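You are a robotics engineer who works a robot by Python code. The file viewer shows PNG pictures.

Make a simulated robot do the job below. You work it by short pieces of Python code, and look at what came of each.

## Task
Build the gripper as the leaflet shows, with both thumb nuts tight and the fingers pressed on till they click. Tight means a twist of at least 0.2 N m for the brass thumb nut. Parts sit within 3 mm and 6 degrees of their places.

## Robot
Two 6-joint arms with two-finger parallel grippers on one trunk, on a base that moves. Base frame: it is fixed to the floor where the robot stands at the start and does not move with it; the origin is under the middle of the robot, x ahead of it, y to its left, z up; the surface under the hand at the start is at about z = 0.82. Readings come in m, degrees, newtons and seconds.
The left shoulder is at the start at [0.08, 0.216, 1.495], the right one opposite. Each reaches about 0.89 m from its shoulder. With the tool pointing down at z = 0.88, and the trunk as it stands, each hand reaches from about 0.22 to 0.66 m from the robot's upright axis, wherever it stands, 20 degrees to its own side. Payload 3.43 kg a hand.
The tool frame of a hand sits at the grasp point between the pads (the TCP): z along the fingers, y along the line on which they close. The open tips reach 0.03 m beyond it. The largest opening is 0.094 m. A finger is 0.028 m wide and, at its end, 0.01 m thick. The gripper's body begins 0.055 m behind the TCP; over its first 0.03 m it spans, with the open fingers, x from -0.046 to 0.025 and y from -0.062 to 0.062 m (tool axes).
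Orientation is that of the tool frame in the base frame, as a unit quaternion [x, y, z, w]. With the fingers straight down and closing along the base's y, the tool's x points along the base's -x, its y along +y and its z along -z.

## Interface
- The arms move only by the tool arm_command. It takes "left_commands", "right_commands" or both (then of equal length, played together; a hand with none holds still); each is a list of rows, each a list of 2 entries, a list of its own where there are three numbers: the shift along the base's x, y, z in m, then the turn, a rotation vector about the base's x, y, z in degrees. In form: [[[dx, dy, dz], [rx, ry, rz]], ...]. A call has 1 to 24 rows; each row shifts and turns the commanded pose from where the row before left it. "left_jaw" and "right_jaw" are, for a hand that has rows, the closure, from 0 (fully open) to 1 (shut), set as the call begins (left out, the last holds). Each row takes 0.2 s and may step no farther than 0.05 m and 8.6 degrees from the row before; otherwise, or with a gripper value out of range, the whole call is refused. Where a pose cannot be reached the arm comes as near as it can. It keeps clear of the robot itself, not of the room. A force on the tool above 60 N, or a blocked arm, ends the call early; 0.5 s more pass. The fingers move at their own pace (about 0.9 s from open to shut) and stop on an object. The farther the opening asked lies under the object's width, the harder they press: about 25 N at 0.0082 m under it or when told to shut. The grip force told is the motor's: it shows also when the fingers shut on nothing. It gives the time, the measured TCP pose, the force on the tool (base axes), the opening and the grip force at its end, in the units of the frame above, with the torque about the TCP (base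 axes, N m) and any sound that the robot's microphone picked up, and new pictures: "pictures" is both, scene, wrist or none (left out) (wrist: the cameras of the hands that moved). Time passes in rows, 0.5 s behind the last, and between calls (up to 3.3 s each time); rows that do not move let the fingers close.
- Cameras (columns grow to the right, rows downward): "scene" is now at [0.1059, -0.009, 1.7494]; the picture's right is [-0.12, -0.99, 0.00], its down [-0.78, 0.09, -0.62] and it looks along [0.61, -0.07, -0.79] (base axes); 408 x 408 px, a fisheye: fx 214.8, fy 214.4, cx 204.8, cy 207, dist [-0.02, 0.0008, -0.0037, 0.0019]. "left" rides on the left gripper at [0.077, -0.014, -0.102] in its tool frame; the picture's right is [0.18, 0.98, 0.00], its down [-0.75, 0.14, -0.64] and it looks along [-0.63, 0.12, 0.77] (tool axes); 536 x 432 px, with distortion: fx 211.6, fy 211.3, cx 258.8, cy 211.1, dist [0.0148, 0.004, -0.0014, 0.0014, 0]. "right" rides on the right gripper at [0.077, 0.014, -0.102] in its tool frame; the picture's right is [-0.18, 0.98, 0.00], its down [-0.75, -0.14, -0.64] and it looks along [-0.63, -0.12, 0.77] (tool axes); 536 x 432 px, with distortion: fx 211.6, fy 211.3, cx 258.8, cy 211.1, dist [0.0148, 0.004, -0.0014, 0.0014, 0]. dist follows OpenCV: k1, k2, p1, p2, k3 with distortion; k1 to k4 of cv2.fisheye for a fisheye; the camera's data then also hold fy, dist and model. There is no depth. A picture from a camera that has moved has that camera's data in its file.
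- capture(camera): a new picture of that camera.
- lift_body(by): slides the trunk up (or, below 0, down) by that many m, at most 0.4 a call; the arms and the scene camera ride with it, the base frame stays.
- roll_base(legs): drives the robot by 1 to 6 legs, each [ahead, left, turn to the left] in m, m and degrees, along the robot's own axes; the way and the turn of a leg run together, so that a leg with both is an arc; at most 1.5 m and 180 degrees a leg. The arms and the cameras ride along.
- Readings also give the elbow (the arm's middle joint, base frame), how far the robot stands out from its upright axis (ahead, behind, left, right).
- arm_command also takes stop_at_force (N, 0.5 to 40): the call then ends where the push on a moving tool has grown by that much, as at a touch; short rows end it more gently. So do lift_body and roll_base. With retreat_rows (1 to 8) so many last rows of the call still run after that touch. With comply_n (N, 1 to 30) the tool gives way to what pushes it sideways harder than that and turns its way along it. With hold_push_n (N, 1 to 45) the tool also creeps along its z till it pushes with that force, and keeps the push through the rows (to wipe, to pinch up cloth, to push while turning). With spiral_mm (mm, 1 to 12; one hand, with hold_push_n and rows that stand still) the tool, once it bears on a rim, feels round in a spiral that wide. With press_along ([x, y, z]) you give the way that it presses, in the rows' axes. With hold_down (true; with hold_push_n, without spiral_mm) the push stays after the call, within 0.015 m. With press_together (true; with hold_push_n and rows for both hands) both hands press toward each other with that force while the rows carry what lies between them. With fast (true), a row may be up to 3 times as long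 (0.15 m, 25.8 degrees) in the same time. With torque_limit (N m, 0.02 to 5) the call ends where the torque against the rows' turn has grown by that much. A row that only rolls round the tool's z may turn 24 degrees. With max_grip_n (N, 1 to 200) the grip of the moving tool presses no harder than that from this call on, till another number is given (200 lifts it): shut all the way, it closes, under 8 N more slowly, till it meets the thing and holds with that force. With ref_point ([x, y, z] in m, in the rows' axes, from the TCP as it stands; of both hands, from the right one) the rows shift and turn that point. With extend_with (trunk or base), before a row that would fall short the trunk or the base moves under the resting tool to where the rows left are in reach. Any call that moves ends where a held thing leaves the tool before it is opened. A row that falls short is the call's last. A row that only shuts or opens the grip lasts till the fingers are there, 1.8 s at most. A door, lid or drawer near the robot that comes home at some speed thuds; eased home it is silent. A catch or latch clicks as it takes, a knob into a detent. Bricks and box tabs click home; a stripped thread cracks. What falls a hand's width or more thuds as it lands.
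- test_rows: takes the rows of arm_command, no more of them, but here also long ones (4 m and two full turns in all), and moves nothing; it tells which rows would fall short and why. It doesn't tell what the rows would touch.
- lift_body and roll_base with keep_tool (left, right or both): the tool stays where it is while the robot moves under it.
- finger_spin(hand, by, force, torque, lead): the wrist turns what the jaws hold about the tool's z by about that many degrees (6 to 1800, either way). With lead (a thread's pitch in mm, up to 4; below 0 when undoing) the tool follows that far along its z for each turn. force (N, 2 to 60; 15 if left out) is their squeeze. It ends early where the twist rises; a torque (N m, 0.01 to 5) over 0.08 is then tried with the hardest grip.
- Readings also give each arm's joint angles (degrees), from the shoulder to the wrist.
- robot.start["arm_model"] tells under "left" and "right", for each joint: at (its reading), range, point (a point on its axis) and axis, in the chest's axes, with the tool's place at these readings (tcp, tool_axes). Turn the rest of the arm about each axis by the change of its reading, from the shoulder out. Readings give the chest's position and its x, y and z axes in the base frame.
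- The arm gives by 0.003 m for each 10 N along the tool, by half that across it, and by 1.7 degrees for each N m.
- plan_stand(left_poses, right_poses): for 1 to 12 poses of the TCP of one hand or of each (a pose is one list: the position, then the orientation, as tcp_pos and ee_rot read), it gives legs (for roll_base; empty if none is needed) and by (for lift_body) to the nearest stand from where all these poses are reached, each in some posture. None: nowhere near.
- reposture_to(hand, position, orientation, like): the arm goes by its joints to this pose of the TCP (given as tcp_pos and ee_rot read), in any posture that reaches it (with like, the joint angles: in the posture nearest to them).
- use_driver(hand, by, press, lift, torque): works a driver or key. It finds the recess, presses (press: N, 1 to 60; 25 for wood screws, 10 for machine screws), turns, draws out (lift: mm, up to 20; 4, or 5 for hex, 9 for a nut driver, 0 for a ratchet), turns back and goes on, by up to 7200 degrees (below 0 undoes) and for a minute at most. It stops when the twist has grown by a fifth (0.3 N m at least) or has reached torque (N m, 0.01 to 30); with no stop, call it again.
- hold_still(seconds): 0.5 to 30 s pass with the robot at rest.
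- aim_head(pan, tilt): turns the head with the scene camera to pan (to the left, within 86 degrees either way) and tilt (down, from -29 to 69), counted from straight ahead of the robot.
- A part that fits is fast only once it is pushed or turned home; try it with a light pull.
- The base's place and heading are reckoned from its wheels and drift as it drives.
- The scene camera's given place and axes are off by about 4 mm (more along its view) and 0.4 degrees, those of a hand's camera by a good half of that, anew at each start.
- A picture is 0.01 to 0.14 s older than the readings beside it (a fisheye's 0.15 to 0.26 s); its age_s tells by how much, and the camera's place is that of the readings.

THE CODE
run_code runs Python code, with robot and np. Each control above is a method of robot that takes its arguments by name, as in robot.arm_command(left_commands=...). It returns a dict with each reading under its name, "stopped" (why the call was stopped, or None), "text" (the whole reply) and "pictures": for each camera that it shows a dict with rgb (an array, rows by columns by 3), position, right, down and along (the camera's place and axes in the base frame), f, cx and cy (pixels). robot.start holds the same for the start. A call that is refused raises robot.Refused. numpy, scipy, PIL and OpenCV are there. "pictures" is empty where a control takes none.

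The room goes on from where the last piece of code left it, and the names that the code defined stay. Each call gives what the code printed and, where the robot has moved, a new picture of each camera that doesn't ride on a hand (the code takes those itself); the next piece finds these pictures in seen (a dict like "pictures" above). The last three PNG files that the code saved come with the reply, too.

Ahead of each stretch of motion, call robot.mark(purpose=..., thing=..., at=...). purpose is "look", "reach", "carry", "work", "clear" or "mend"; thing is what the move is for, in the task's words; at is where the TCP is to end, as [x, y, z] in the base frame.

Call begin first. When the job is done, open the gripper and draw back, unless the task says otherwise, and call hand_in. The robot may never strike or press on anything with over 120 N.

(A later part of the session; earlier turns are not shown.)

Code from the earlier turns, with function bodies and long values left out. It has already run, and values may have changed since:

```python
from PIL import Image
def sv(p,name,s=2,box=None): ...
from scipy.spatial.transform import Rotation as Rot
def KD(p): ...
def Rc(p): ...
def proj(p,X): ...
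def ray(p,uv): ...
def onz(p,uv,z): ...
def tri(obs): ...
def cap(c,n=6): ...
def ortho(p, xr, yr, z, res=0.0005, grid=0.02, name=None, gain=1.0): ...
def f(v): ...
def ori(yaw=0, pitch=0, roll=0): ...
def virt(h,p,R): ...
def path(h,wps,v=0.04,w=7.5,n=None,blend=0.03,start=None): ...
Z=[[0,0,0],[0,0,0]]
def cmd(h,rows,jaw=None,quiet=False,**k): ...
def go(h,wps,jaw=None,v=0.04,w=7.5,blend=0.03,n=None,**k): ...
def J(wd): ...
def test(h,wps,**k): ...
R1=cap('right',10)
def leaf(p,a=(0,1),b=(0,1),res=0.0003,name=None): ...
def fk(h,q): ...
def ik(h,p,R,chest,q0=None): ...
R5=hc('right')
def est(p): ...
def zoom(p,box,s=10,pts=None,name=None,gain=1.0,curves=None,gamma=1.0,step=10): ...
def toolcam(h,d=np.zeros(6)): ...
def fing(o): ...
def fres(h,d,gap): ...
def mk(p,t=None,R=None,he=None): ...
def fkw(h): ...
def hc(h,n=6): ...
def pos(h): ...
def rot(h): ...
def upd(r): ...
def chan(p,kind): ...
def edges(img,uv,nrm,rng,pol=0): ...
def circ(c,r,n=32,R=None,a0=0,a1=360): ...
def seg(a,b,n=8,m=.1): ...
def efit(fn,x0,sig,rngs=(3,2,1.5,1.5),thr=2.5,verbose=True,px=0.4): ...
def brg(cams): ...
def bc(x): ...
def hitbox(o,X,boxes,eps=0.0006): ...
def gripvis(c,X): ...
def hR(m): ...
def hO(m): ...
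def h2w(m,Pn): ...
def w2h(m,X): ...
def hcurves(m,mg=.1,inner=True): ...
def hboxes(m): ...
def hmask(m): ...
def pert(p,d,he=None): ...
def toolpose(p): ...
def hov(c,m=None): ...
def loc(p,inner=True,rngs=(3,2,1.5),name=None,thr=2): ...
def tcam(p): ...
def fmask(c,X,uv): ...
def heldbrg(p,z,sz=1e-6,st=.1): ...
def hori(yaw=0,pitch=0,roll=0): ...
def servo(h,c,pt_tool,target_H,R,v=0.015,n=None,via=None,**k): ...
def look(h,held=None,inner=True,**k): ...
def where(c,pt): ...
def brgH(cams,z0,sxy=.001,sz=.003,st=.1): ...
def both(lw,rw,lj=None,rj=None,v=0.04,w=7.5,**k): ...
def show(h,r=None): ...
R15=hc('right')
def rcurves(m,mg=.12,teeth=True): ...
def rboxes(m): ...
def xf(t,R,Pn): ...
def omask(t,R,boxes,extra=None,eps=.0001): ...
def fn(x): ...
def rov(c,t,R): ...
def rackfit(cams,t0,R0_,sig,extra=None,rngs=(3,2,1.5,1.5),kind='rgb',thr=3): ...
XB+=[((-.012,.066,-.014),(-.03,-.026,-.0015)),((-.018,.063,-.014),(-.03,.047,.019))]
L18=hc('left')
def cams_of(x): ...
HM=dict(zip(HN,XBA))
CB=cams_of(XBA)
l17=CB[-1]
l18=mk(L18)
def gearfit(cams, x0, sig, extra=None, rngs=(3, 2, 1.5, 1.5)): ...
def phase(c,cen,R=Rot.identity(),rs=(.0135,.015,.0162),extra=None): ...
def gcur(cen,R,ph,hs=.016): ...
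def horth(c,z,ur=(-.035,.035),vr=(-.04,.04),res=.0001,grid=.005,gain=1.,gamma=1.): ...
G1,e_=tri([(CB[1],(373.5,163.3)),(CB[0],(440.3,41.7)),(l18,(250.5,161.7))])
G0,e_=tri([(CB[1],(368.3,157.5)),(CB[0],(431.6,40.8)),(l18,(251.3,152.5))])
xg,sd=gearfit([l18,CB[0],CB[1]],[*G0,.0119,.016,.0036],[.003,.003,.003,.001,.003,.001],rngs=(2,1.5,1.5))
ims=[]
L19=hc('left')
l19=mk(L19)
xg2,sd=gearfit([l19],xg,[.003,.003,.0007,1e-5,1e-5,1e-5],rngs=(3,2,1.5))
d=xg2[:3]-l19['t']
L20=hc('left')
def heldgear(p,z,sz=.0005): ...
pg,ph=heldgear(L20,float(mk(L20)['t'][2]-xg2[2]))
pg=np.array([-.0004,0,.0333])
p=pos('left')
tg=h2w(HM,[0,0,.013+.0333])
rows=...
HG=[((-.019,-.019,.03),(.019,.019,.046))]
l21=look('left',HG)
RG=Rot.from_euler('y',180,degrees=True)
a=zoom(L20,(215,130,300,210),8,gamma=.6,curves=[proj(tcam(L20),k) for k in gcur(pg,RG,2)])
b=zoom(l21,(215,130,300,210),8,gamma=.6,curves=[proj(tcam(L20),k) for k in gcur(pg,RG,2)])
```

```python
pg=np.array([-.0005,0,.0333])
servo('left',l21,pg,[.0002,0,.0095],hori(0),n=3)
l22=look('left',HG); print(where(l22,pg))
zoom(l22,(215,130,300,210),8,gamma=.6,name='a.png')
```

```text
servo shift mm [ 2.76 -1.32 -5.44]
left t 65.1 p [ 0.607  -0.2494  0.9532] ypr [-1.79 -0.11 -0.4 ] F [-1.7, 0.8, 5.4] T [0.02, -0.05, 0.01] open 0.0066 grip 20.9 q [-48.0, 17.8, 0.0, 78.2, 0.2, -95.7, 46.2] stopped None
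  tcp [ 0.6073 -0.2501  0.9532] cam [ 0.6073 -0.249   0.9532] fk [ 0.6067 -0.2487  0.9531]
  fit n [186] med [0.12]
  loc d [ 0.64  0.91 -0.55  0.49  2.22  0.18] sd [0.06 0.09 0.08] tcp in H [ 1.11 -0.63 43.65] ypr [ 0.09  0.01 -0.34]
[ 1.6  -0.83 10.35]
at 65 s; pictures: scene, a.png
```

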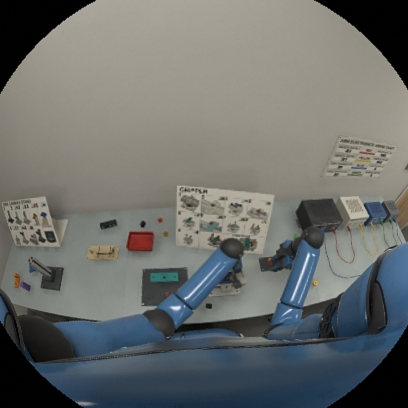

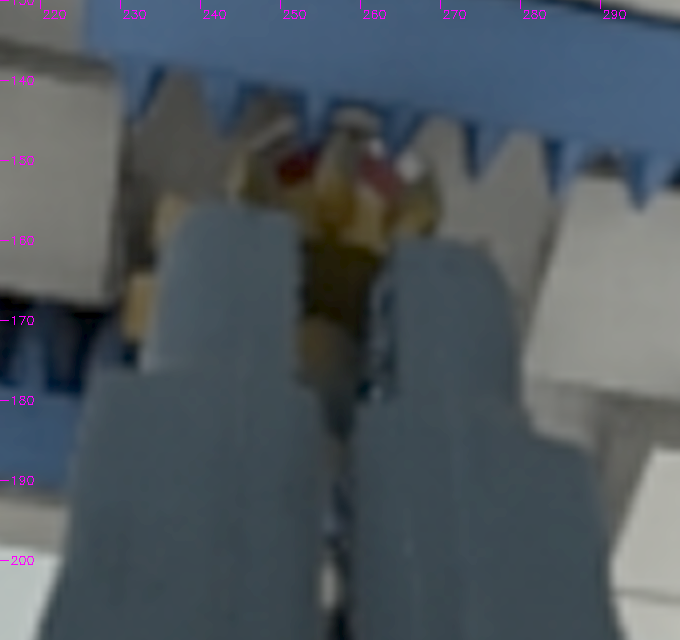

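```python
ims=[]
for c in (CB[7],l17):
    xx,_=gearfit([c],xg,[.002,.002,1e-5,1e-5,1e-5,1e-5]); u,v=proj(c,xx[:3])[0]
    cur=[]
    for k in range(12):
        a=np.radians(5+30*k); cur.append(proj(c,xx[:3]+np.array([[.0175*np.cos(a),.0175*np.sin(a),-d] for d in (0,.012)])))
    ims.append(zoom(c,(int(u)-30,int(v)-28,int(u)+22,int(v)+22),14,gamma=.55,curves=cur))
Image.fromarray(np.hstack(ims)).save('a.png')
c=CB[1]; a=zoom(c,(192,86,232,126),16,gamma=1.3,gain=2.2); b=zoom(c,(192,86,232,126),16,gamma=1.3,gain=2.2,curves=[proj(c,h2w(HM,circ((0,0,-.0145-d),.0115,20,None,-80,80))[:,:3]) for d in (0,.004,.007)])
Image.fromarray(np.hstack([a,b])).save('b.png')
a=leaf(R1,(0.26,0.5),(0.6,0.85),res=0.00012); b=leaf(R1,(0.75,0.99),(0.6,0.85),res=0.00012)
Image.fromarray(np.hstack([a,b])).save('c.png')
```

```text
fit n [48, 16] med [0.11, 0.32]
  fit n [44, 16] med [0.13, 0.22]
at 65 s; pictures: a.png, b.png, c.png
```

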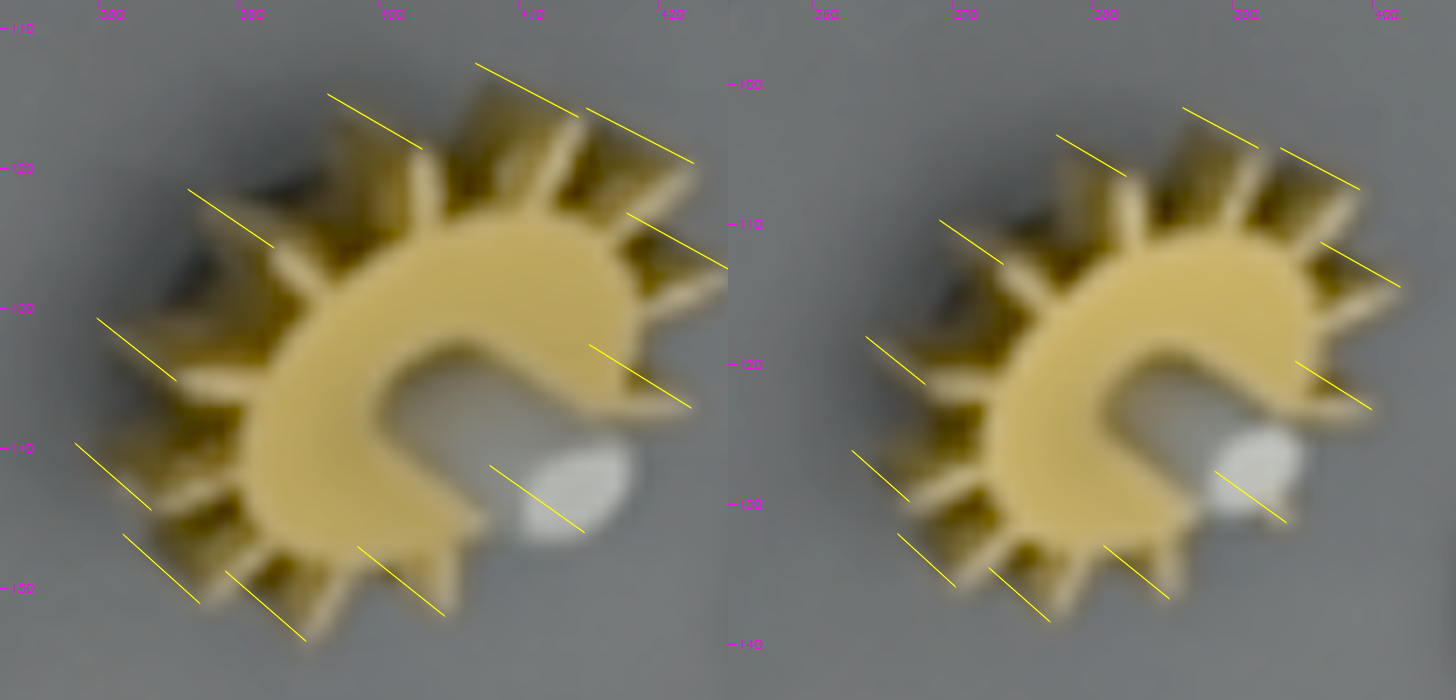

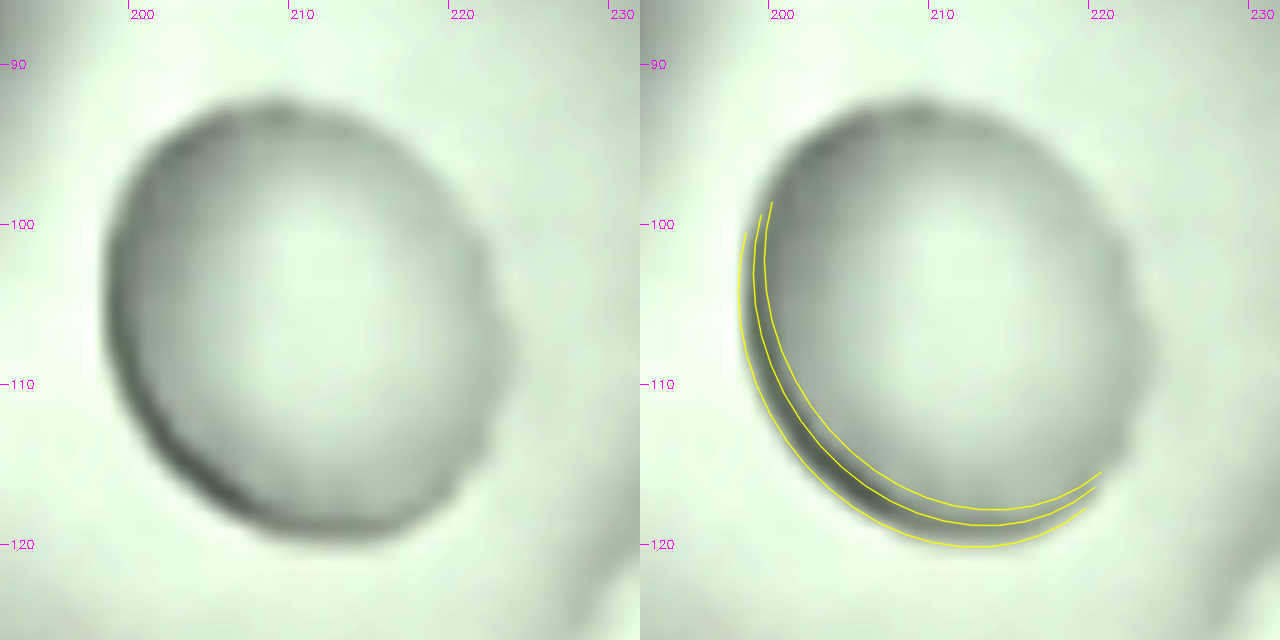

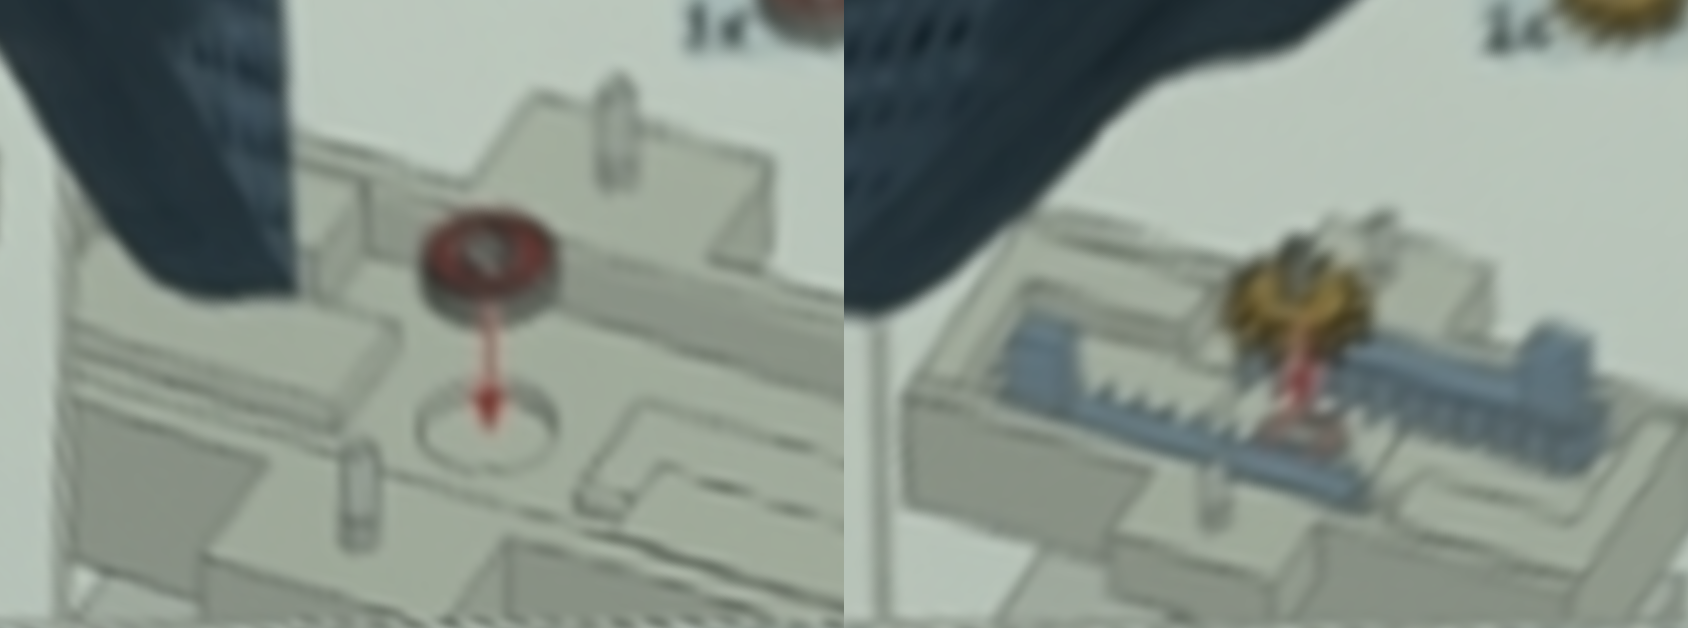

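```python
cmd('left',[[[-0.0007,0.0004,0.001],[0,0,0]],[[-0.0007,0.0004,0.0],[0,0,0]],Z,Z])
l23=look('left',HG); print(where(l23,pg)); heldgear(l23,.0333)
Image.fromarray(np.hstack([zoom(c,(225,135,290,190),8,gamma=.6,curves=[proj(tcam(L20),k) for k in gcur(pg,RG,2)[2:]]) for c in (l21,l22,l23)])).save('a.png')
Image.fromarray(np.hstack([horth(l21,-.002,vr=(-.08,.08),res=.0002,gamma=.7,grid=.01),horth(l23,-.002,vr=(-.08,.08),res=.0002,gamma=.7,grid=.01)])).save('b.png')
```

```text
left t 66.0 p [ 0.6074 -0.2481  0.9531] ypr [-1.84 -0.23 -0.53] F [0.5, -0.9, 2.8] T [0.0, -0.06, -0.03] open 0.0066 grip 20.9 q [-48.0, 17.6, 0.0, 78.6, 0.2, -95.7, 46.1] stopped None
   extra {'left_mean force': [0.52, -0.75, 2.6], 'right_mean force': [-0.2, 0.01, -0.21]}
  tcp [ 0.6082 -0.248   0.9526] cam [ 0.6069 -0.2471  0.9527] fk [ 0.6067 -0.2483  0.9535]
  fit n [184] med [0.1]
  loc d [ 0.43  0.27 -0.58  1.78  1.76  0.85] sd [0.06 0.08 0.08] tcp in H [ 0.99 -0.08 43.52] ypr [ 0.08 -0.1  -0.39]
[ 1.55 -0.31 10.22]
  fit n [6] med [0.06]
  gear in tool [-0.901  -0.1897 33.2773] [0.2855 0.5634 0.4961] phase rel. to hand yaw (np.float64(-6.277171153084093), 21)
at 66 s; pictures: scene, a.png, b.png
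```

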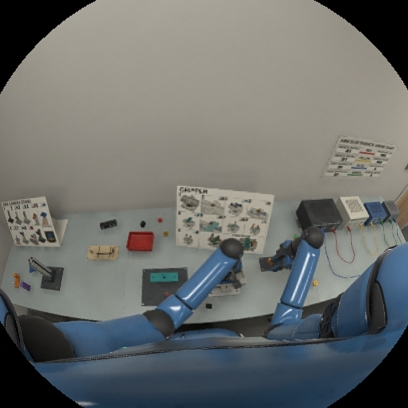

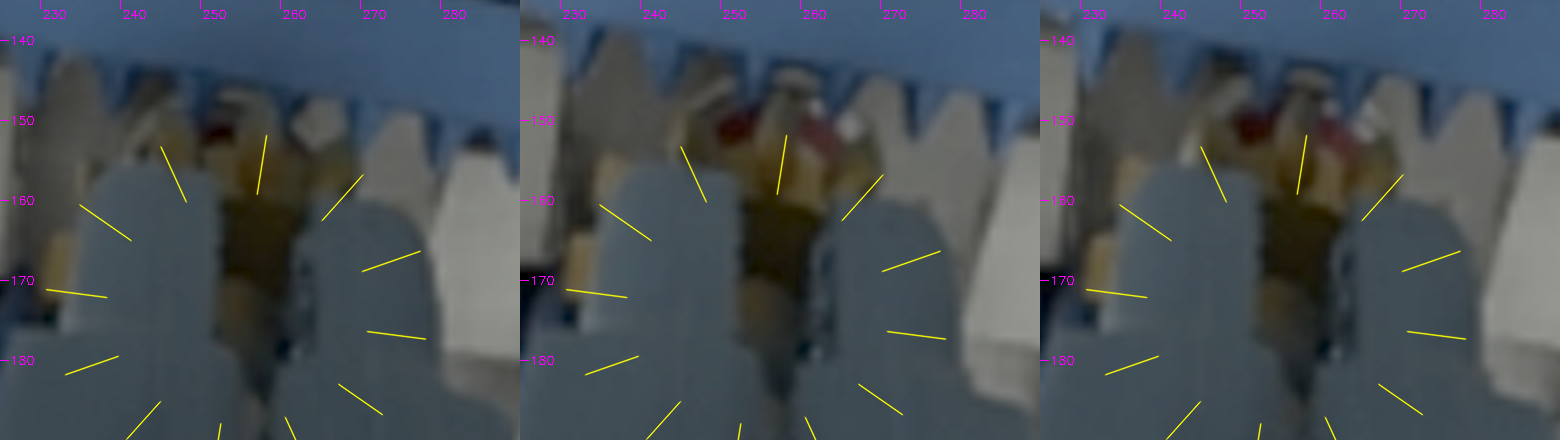

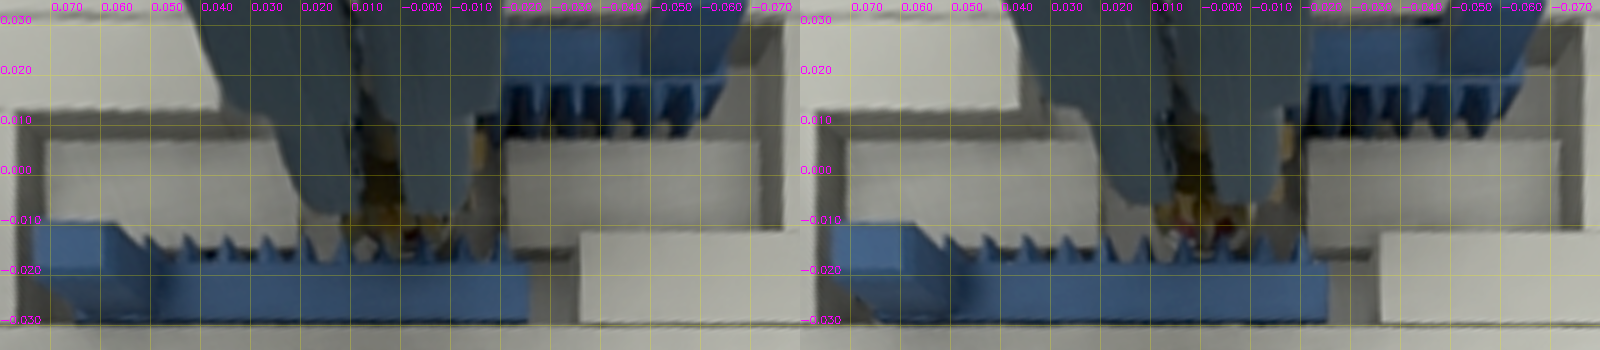

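```python
cmd('left',[[[0,0,0.0016],[0,0,0]],Z,Z])
l24=look('left',HG); print(where(l24,pg))
Image.fromarray(np.hstack([zoom(c,(225,135,290,190),8,gamma=.6,curves=[proj(tcam(L20),k) for k in gcur(pg,RG,2)[2:]]) for c in (L20,l23,l24)])).save('a.png')
```

```text
left t 66.7 p [ 0.6067 -0.2476  0.9525] ypr [-1.84 -0.09 -0.34] F [1.2, -0.2, 1.4] T [0.04, -0.06, 0.02] open 0.0066 grip 21.2 q [-48.1, 17.6, 0.0, 78.6, 0.2, -95.9, 46.2] stopped None
   extra {'left_mean force': [0.28, 0.33, 1.38], 'right_mean force': [-0.18, -0.01, -0.09]}
  tcp [ 0.6075 -0.2484  0.9519] cam [ 0.6072 -0.2473  0.953 ] fk [ 0.6059 -0.2469  0.953 ]
  fit n [185] med [0.1]
  loc d [ 0.3  -0.28 -0.18  1.34  1.64  0.92] sd [0.06 0.08 0.08] tcp in H [ 0.36 -0.1  43.57] ypr [ 0.1   0.01 -0.23]
[ 0.85 -0.24 10.27]
at 67 s; pictures: scene, a.png
```

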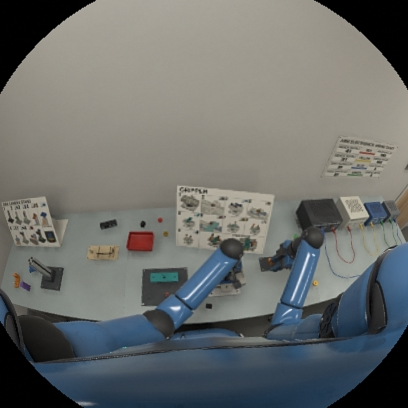

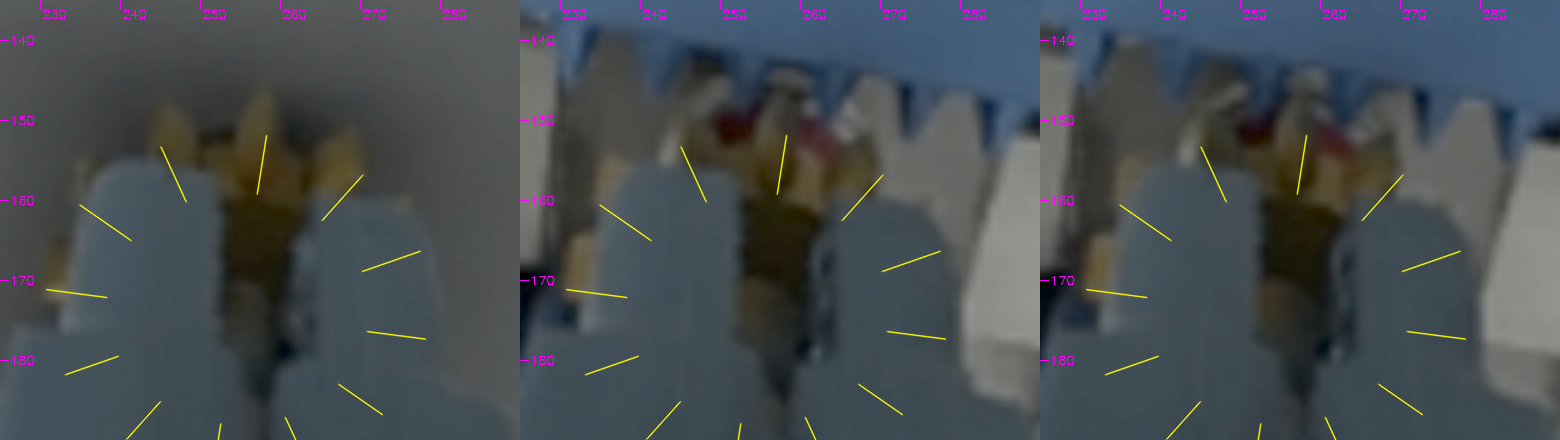

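```python
cmd('left',[[[-0.001,0.0003,0.0],[0,0,0]],Z,Z],max_grip_n=35,jaw=1)
l25=look('left',HG); print(where(l25,pg))
Image.fromarray(np.hstack([zoom(c,(225,135,290,190),8,gamma=.6,curves=[proj(tcam(L20),k) for k in gcur(pg,RG,2)[2:]]) for c in (L20,l24,l25)])).save('a.png')
```

```text
left t 67.4 p [ 0.6059 -0.2457  0.9532] ypr [-1.8   0.09 -0.34] F [0.2, 0.3, 0.5] T [-0.02, -0.04, 0.02] open 0.0066 grip 20.6 q [-48.0, 17.4, 0.0, 78.9, 0.3, -96.1, 46.2] stopped None
   extra {'left_mean force': [0.28, 0.08, -0.81], 'right_mean force': [0.54, 0.2, 0.12]}
  tcp [ 0.6066 -0.246   0.9533] cam [ 0.6051 -0.2473  0.9522] fk [ 0.6052 -0.2455  0.9531]
  fit n [186] med [0.11]
  loc d [ 0.56 -0.39  0.11  0.21  1.03  0.38] sd [0.06 0.08 0.08] tcp in H [-0.51  1.07 44.04] ypr [ 0.1   0.13 -0.28]
[-0.08  0.9  10.74]
at 67 s; pictures: scene, a.png
```

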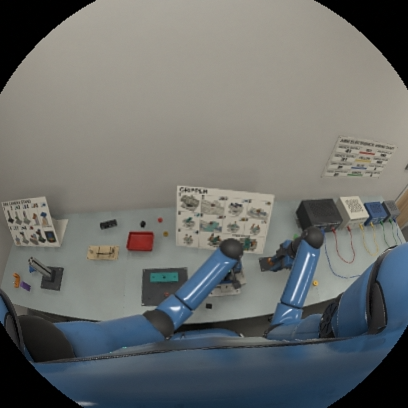

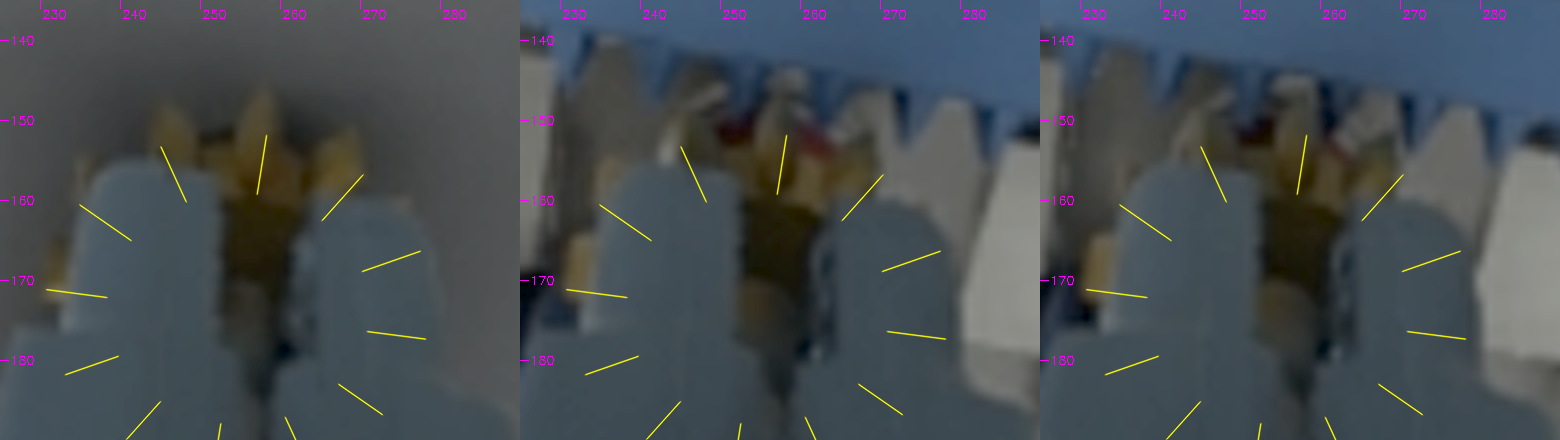

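```python
cmd('left',[[[-0.0001,-0.0006,-0.0005],[0,0,0]]]+[[[0,0,-0.001],[0,0,0]]]*15,stop_at_force=3.5)
l26=look('left',HG); print(where(l26,pg))
Image.fromarray(np.hstack([zoom(c,(225,135,290,190),8,gamma=.6,curves=[proj(tcam(L20),k) for k in gcur(pg,RG,2)[2:]]) for c in (L20,l25,l26)])).save('a.png')
```

```text
left t 70.7 p [ 0.6053 -0.2477  0.9417] ypr [-1.84  0.13 -0.3 ] F [-0.7, 0.4, -1.1] T [0.02, 0.02, 0.01] open 0.0066 grip 21.1 q [-48.2, 17.6, 0.0, 76.6, 0.3, -94.1, 46.3] stopped stopped in row 14 (left hand): the force on the tool changed by as much as was asked; the commanded pose now lies on the row's line, as far along as the tool got
  tcp [ 0.6061 -0.2483  0.9415] cam [ 0.6063 -0.2482  0.942 ] fk [ 0.6044 -0.247   0.9419]
  fit n [184] med [0.11]
  loc d [ 0.47 -0.02 -0.11  0.58  0.99  1.4 ] sd [0.05 0.07 0.07] tcp in H [-0.75 -0.18 32.72] ypr [ 0.09  0.19 -0.23]
[-0.36 -0.31 -0.58]
at 71 s; pictures: scene, a.png
```

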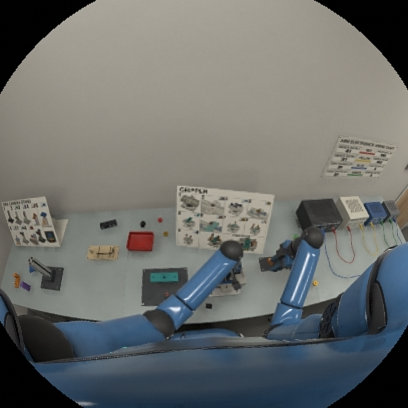

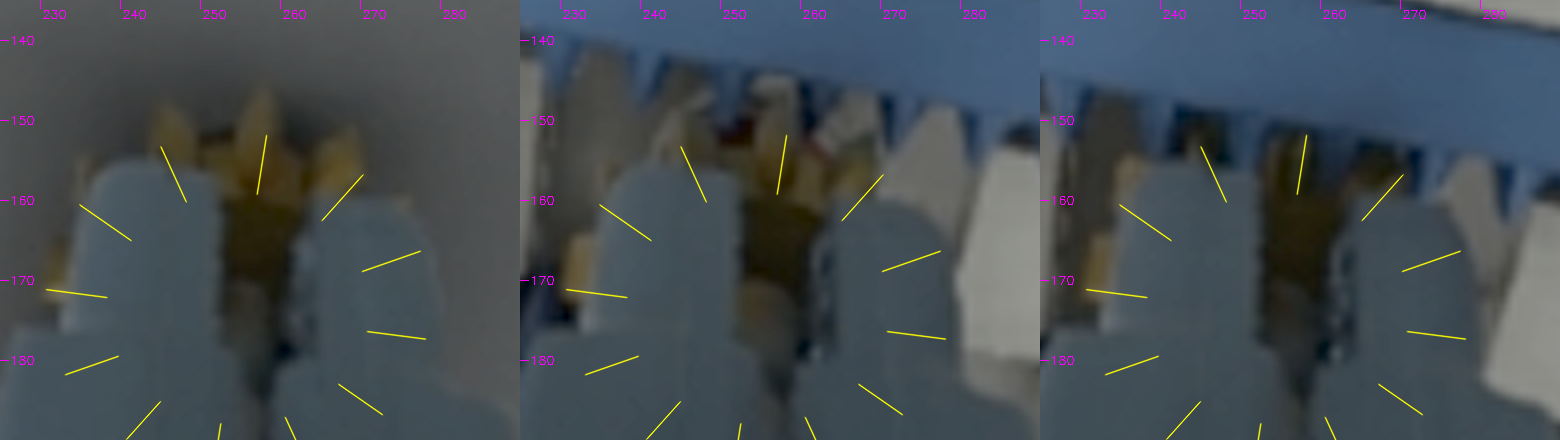

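```python
p=pos('left')
robot.mark(purpose='clear',thing='pinion',at=(p+[0,0,.04]).tolist())
cmd('left',[Z,Z,Z,[[0,0,.008],[0,0,0]],[[0,0,.016],[0,0,0]],[[0,0,.016],[0,0,0]]],jaw=J(0.058))
XB+=[((-.018,-.018,-.014),(.018,.018,0)),((-.005,-.005,0),(.005,.005,.016))]
l27=look('left')
xg3,sd=gearfit([l27],[*h2w(HM,[0,0,-.0015]),.0119,.0165,.0033],[.0007,.001,.002,1e-5,.001,.0005],rngs=(2,1.5)); print(w2h(HM,xg3[:3])*1000,xg3[3:]*1000,sd*1000)
Image.fromarray(horth(l27,-.0017,ur=(-.06,.06),vr=(-.085,.085),res=.00013,gamma=.7,grid=.01)).save('a.png')
```

```text
left t 73.1 p [ 0.6051 -0.2491  0.9817] ypr [-1.74  0.18 -0.12] F [0.1, -0.7, -0.5] T [0.01, 0.01, 0.0] open 0.0573 grip 0.0 q [-48.3, 18.0, 0.0, 83.2, 0.2, -101.2, 46.5] stopped None
  tcp [ 0.6053 -0.2501  0.9814] cam [ 0.6067 -0.2493  0.9824] fk [ 0.6049 -0.2482  0.982 ]
  fit n [212] med [0.11]
  loc d [ 0.54 -0.26  0.06  0.36  0.64 -0.17] sd [0.09 0.12 0.12] tcp in H [-0.52 -1.69 73.02] ypr [ 0.1   0.19 -0.08]
  fit n [47, 16] med [0.13, 0.16]
[-0.3991 -0.5375  0.1426] [11.9012 17.1067  2.9778] [0.3191 0.0822 0.7397 0.01   0.3321 0.1001]
at 73 s; pictures: scene, a.png
```

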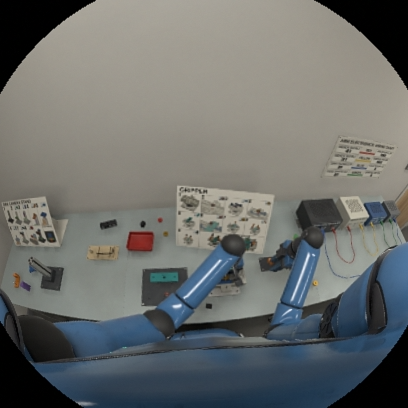

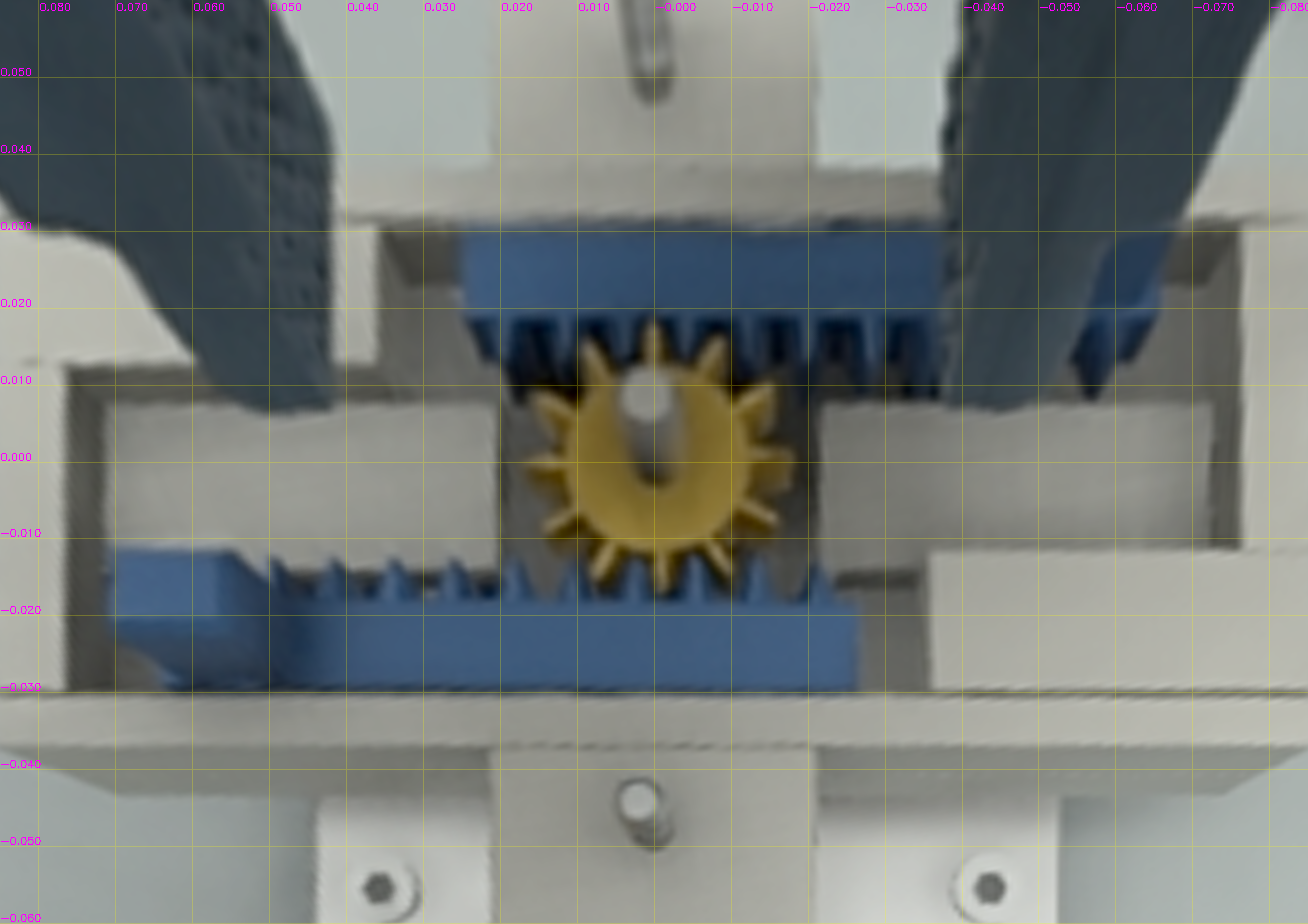

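```python
robot.mark(purpose='reach',thing='cover',at=[0.655,0.010,0.865])
go('left',[((0.645,-0.03,0.98),ori(65)),((0.655,0.010,0.905),ori(88))])
L28=hc('left'); l28=mk(L28)
CN=['L','W','T','hs','hr','sr','sd','cr']
CM=dict(zip(CN,[.062,.021,.009,.0475,.0035,.0115,.004,.005]))
def ccurves(m,mg=.05):
    L,W_,T,hs,hr,sr,sd_,cr=[m[k] for k in CN]; q=[(-L,-W_),(L,-W_),(L,W_),(-L,W_)]; C=[]
    for z in (0,-T):
        for i in range(4): C.append(seg((*q[i],z),(*q[(i+1)%4],z),24 if i%2==0 else 12,mg))
    return C+[circ((hs,0,0),hr,16),circ((-hs,0,0),hr,16),circ((0,0,0),sr,32),circ((0,0,-sd_),cr,16)]
def cboxes(m): return [(np.array((-m['L'],-m['W'],-m['T'])),np.array((m['L'],m['W'],-m['sd'])))]
def fn(x):
    m=dict(zip(CN,x)); o=[]; n=len(CN)
    for k,c in enumerate([l28,mk(R5),mk(L18),CB[0]]):
        t=x[n:n+3]+x[n+4+3*k:n+7+3*k]; R=Rot.from_euler('z',x[n+3]); o.append((c,'rgb',xf(t,R,np.vstack(ccurves(m))),omask(t,R,cboxes(m))))
    return o
x,sd=efit(fn,np.r_[[CM[k] for k in CN],.655,.010,.843,np.radians(88.15),np.zeros(12)],np.r_[[.001,.001,.002,.001,.001,.001,.002,.001],.003,.003,.003,.02,[.0005]*12],rngs=(5,3,2,1.5,1.5),thr=3)
CM=dict(zip(CN,x)); print({k:(round(float(v)*1000,2),round(float(s_)*1000,2)) for k,v,s_ in zip(CN,x,sd)}); print(x[8:12],np.degrees(x[11]),x[12:].reshape(-1,3)*1000)
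tC=x[8:11]+x[12:15]; RC=Rot.from_euler('z',x[11]); yC=np.degrees(x[11])
def cov(c,t,R): return [proj(c,xf(t,R,k)[:,:3]) for k in ccurves(CM,0)]
zoom(l28,(160,50,360,230),6,curves=cov(l28,tC,RC),name='a.png',gamma=.7,step=20)
```

```text
left t 76.3 p [0.6565 0.0117 0.9061] ypr [87.62 -0.01  0.22] F [0.3, 0.6, -1.1] T [-0.02, 0.03, 0.02] open 0.0573 grip 0.0 q [-13.7, 2.5, 0.0, 90.0, 0.0, -92.6, 101.3] stopped None
  tcp [0.6568 0.011  0.9061] cam [0.6562 0.0115 0.9064] fk [0.6562 0.0124 0.9062]
  fit n [164, 167, 26, 161] med [0.1, 0.08, 0.13, 0.12]
{'L': (62.31, 0.15), 'W': (21.1, 0.06), 'T': (7.15, 0.15), 'hs': (48.3, 0.12), 'hr': (3.51, 0.04), 'sr': (11.48, 0.05), 'sd': (4.16, 0.15), 'cr': (5.32, 0.06)}
[0.6555 0.0115 0.8423 1.5368] 88.05026683125404 [[-0.0672  0.2152 -0.1678]
 [ 0.9265 -0.5515 -0.6972]
 [-0.0649 -0.3628 -0.1111]
 [-0.7808  0.7409  0.9559]]
at 76 s; pictures: scene, a.png
```

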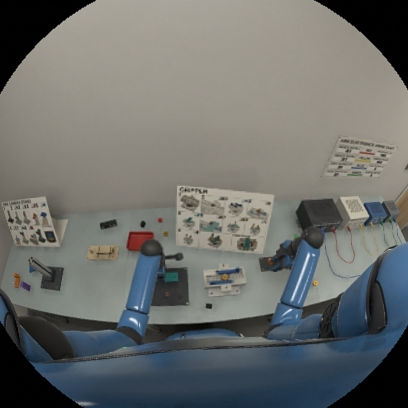

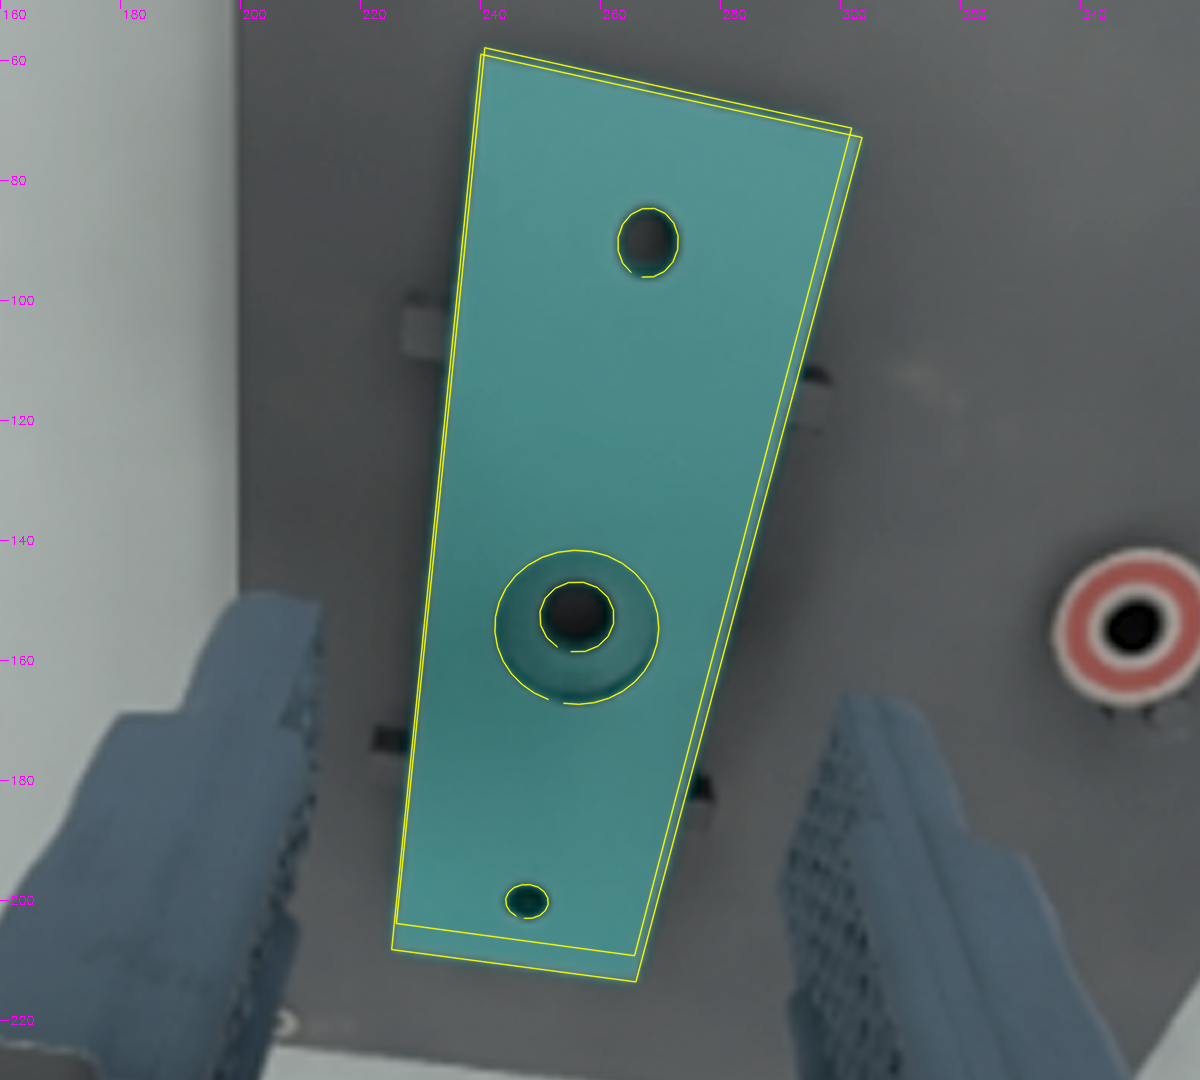

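```python
CM.update(L=.062,W=.021,T=.007,hs=.048,hr=.0035,sr=.0114,sd=.004,cr=.0053)
def covfit(c,t0,R0_,sig,rngs=(3,2,1.5),extra=None,kind='rgb'):
    C=ccurves(CM); P_=np.vstack(C[:4]+C[8:11])
    def fn(x):
        t=t0+x[:3]; R=R0_*Rot.from_rotvec(x[3:]); return [(c,kind,xf(t,R,P_),omask(t,R,cboxes(CM),extra))]
    x,sd=efit(fn,np.zeros(6),sig,rngs=rngs,thr=3); print('  cover d',np.round(x[:3]*1000,2),np.round(np.degrees(x[3:]),2),'sd',np.round(sd[:3]*1000,2),np.round(np.degrees(sd[3:]),2))
    return t0+x[:3],R0_*Rot.from_rotvec(x[3:])
tC,RC=covfit(l28,tC,RC,[.002,.002,.002,.002,.002,.01]); print(tC)
go('left',[((tC[0],tC[1],0.89),ori(88.05)),((tC[0],tC[1],tC[2]+.024),None)],v=0.018,blend=0.01)
L29=hc('left'); RCT=Rot.from_matrix(np.diag([-1,1,-1.]))
tc_,Rc_=covfit(tcam(L29),np.array([0,0,.024]),RCT,[.003,.003,.002,.005,.005,.01],rngs=(4,3,2,1.5))
d=rot('left').apply(tc_-[0,0,.024]); print(d); assert np.linalg.norm(d)<.004
cmd('left',[[(d*.8).tolist(),[0,0,0]],Z,Z],jaw=1,max_grip_n=35)
L30=hc('left'); tc_,Rc_=covfit(tcam(L30),np.array([0,0,.024]),RCT,[.003,.003,.002,.01,.01,.01])
```

```text
fit n [136] med [0.08]
  cover d [ 0.06 -0.47  0.95] [-0.   -0.04  0.  ] sd [0.04 0.07 0.18] [0.11 0.1  0.07]
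[0.6555 0.0113 0.8431]
left t 77.4 p [0.655  0.0106 0.8666] ypr [88.06 -0.02 -0.31] F [-0.3, -0.7, -1.0] T [0.01, -0.01, 0.02] open 0.0573 grip 0.1 q [-14.0, 2.8, 0.0, 82.5, -0.1, -85.0, 102.0] stopped None
  tcp [0.6563 0.0099 0.8665] cam [0.6535 0.01   0.8663] fk [0.6537 0.0113 0.8667]
  fit n [100] med [0.13]
  cover d [-0.29 -0.92  0.09] [0.03 0.11 0.04] sd [0.07 0.05 0.16] [0.27 0.22 0.08]
[ 0.0009  0.0003 -0.0001]
left t 78.8 p [0.6556 0.0105 0.8662] ypr [88.06 -0.09 -0.37] F [0.5, 0.6, 1.0] T [0.01, -0.02, 0.0] open 0.0411 grip 25.1 q [-14.0, 2.9, 0.0, 82.3, -0.1, -84.8, 102.0] stopped None
   extra {'left_mean force': [0.51, 0.35, 0.3], 'right_mean force': [0.06, -0.22, 0.08]}
  tcp [0.6567 0.0099 0.8661] cam [0.654  0.01   0.8659] fk [0.6544 0.011  0.8663]
  fit n [90] med [0.09]
  cover d [-0.42 -0.14 -0.31] [0.09 0.26 0.17] sd [0.07 0.06 0.17] [0.46 0.29 0.09]
at 79 s; pictures: scene
```

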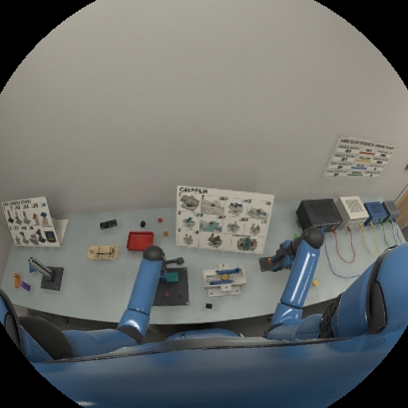

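```python
robot.mark(purpose='carry',thing='cover',at=h2w(HM,[0,0,.031]).tolist())
p=pos('left'); tg=h2w(HM,[0,0,.027+.031])
go('left',[(p+[0,0,0.07],None),((0.63,-0.12,0.992),hori(35)),((tg[0],tg[1],0.992),hori(0)),(tg,None)],v=.035)
HC=[((-.064,-.023,.023),(.064,.023,.032))]
l31=look('left',HC)
tc_,Rc_=covfit(tcam(l31),np.array([0,0,.024]),RCT,[.003,.003,.002,.01,.01,.01])
def holes(c): 
    o=[where(c,tc_+Rc_.apply([s_*.048,0,-.007])) for s_ in (-1,0,1)]; print('  holes',*o); return np.array(o)
holes(l31)
zoom(l31,(110,50,410,250),4,curves=hov(l31)+cov(tcam(l31),tc_,Rc_),name='a.png',gamma=.8,step=20)
```

```text
left t 82.5 p [ 0.6048 -0.2459  0.968 ] ypr [-1.77 -0.06  0.13] F [-0.2, 0.0, -0.4] T [-0.03, -0.01, -0.04] open 0.0411 grip 24.7 q [-48.2, 17.5, 0.0, 81.4, -0.1, -99.0, 46.4] stopped None
  tcp [ 0.6048 -0.2468  0.9681] cam [ 0.6055 -0.2461  0.9685] fk [ 0.6047 -0.245   0.9678]
  fit n [129] med [0.11]
  loc d [ 0.95 -0.22 -0.05 -0.69  1.9   1.1 ] sd [0.1  0.15 0.11] tcp in H [-0.72  1.57 59.02] ypr [0.18 0.02 0.12]
  fit n [90] med [0.14]
  cover d [-0.55 -0.16 -0.25] [-0.06  0.11  0.12] sd [0.07 0.07 0.18] [0.48 0.3  0.09]
  holes [-48.2    1.22  28.38] [-0.2   1.47 28.27] [47.8   1.72 28.16]
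at 82 s; pictures: scene, a.png
```

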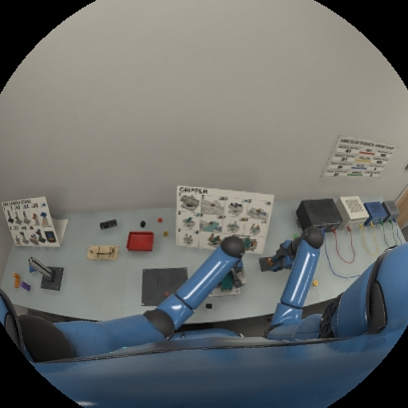

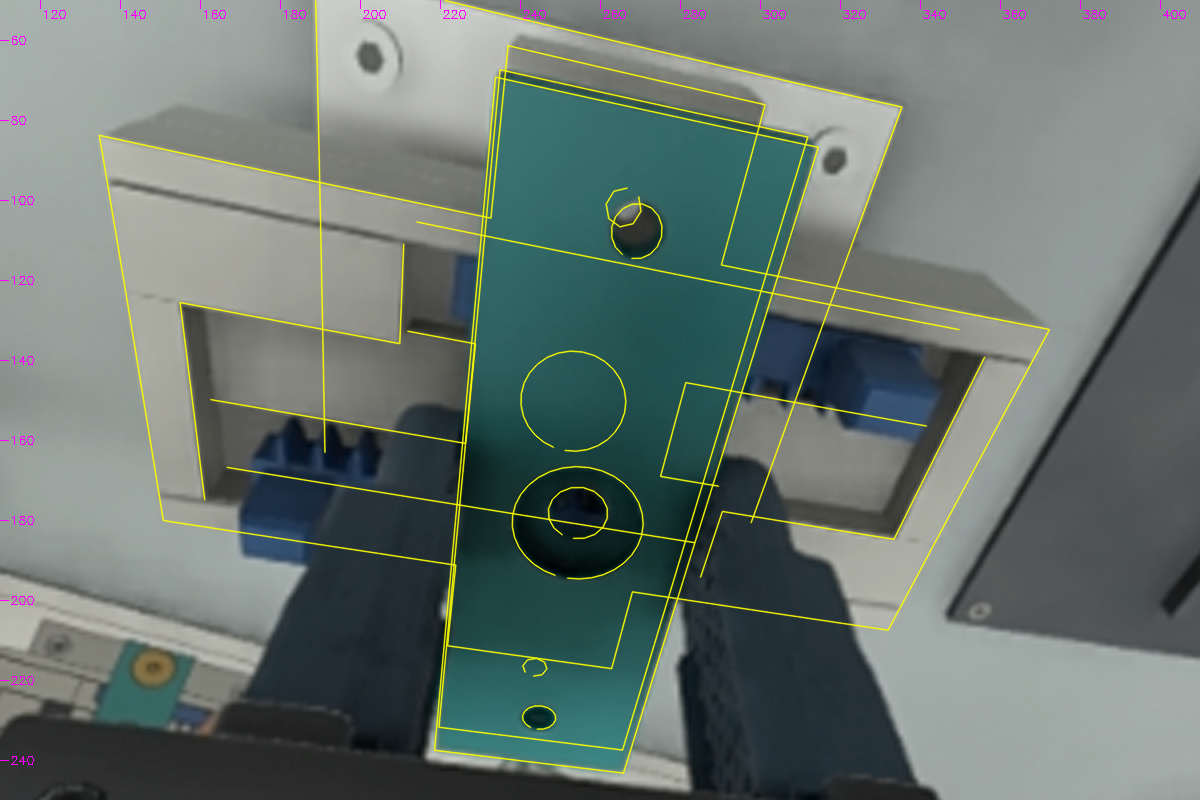

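```python
def step(h,dH,dyaw=0,n=2,**k):
    d=hR(HM).apply(np.array(dH,float)/1000)/n
    return cmd(h,[[d.tolist(),[0,0,dyaw/n]]]*n,**k)
step('left',[0.1,-1.2,-5],-0.25,n=3)
l32=look('left',HC); o=holes(l32)
```

```text
left t 83.5 p [ 0.6064 -0.2487  0.9624] ypr [-2.19 -0.13  0.14] F [0.4, -0.7, -0.4] T [0.01, -0.02, 0.0] open 0.0411 grip 24.8 q [-48.3, 17.9, 0.0, 79.8, -0.2, -97.7, 46.0] stopped None
  tcp [ 0.6068 -0.2497  0.9626] cam [ 0.6066 -0.2494  0.9622] fk [ 0.6061 -0.2476  0.9622]
  fit n [136] med [0.08]
  loc d [ 0.39  0.07 -0.37  0.75  2.53  0.38] sd [0.08 0.14 0.1 ] tcp in H [ 0.25 -0.99 52.94] ypr [-0.29  0.    0.19]
  holes [-47.21  -0.91  22.28] [ 0.79 -1.06 22.18] [48.79 -1.21 22.09]
at 83 s; pictures: scene
```

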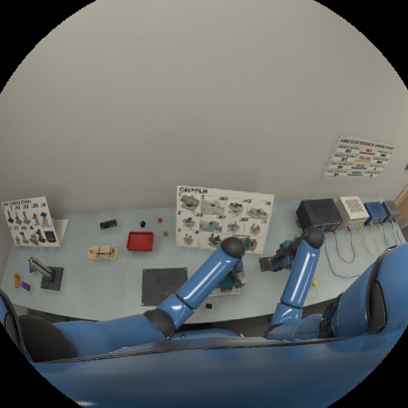

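```python
step('left',[-0.7,0.95,-1],0.15,n=1)
l33=look('left',HC); o=holes(l33)
if np.abs(o[1,:2]).max()<0.7:
    cmd('left',[[(hR(HM).apply([-o[1,0]*.0006,-o[1,1]*.0006,-.001])).tolist(),[0,0,0]]]+[[[0,0,-0.001],[0,0,0]]]*2+[[[0,0,-0.002],[0,0,0]]]*8+[[[0,0,-0.001],[0,0,0]]]*5,stop_at_force=5)
    l34=look('left',HC); o=holes(l34); covfit(tcam(l34),np.array([0,0,.024]),RCT,[.003,.003,.002,.01,.01,.01])
    zoom(l34,(110,50,410,250),4,name='a.png',gamma=.8,step=20)
```

```text
left t 83.9 p [ 0.6055 -0.2474  0.9603] ypr [-2.2  -0.09  0.1 ] F [0.0, -0.2, -0.8] T [-0.01, 0.01, 0.02] open 0.0411 grip 24.6 q [-48.3, 17.6, 0.0, 79.9, -0.1, -97.5, 46.0] stopped None
  tcp [ 0.6062 -0.2483  0.9604] cam [ 0.6057 -0.2487  0.9613] fk [ 0.6049 -0.2466  0.9602]
  fit n [130] med [0.11]
  loc d [ 0.65  0.28 -0.26  0.24  1.83  0.4 ] sd [0.09 0.14 0.1 ] tcp in H [-0.49  0.26 51.31] ypr [-0.29 -0.01  0.13]
  holes [-47.95   0.3   20.64] [ 0.05  0.15 20.55] [48.04  0.01 20.47]
left t 87.5 p [ 0.6051 -0.2475  0.9408] ypr [-1.66 -0.04  0.1 ] F [0.6, -0.1, 1.5] T [-0.02, 0.02, -0.02] open 0.0411 grip 24.7 q [-48.4, 17.7, 0.0, 76.3, -0.1, -94.0, 46.6] stopped stopped in row 16 (left hand): the force on the tool changed by as much as was asked; the commanded pose now lies on the row's line, as far along as the tool got
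  tcp [ 0.6059 -0.2479  0.9405] cam [ 0.6056 -0.2482  0.9422] fk [ 0.6044 -0.2471  0.9411]
  fit n [132] med [0.09]
  loc d [ 0.44 -0.23 -0.55  0.14  1.59 -0.64] sd [0.06 0.1  0.08] tcp in H [-1.05 -0.34 31.68] ypr [0.18 0.   0.1 ]
  holes [-48.52  -0.7    1.02] [-0.52 -0.45  0.92] [47.48 -0.2   0.82]
  fit n [86] med [0.26]
  cover d [ 0.45 -0.28 -1.45] [-0.37 -0.66  0.07] sd [0.07 0.08 0.19] [0.51 0.33 0.11]
at 88 s; pictures: scene, a.png
```

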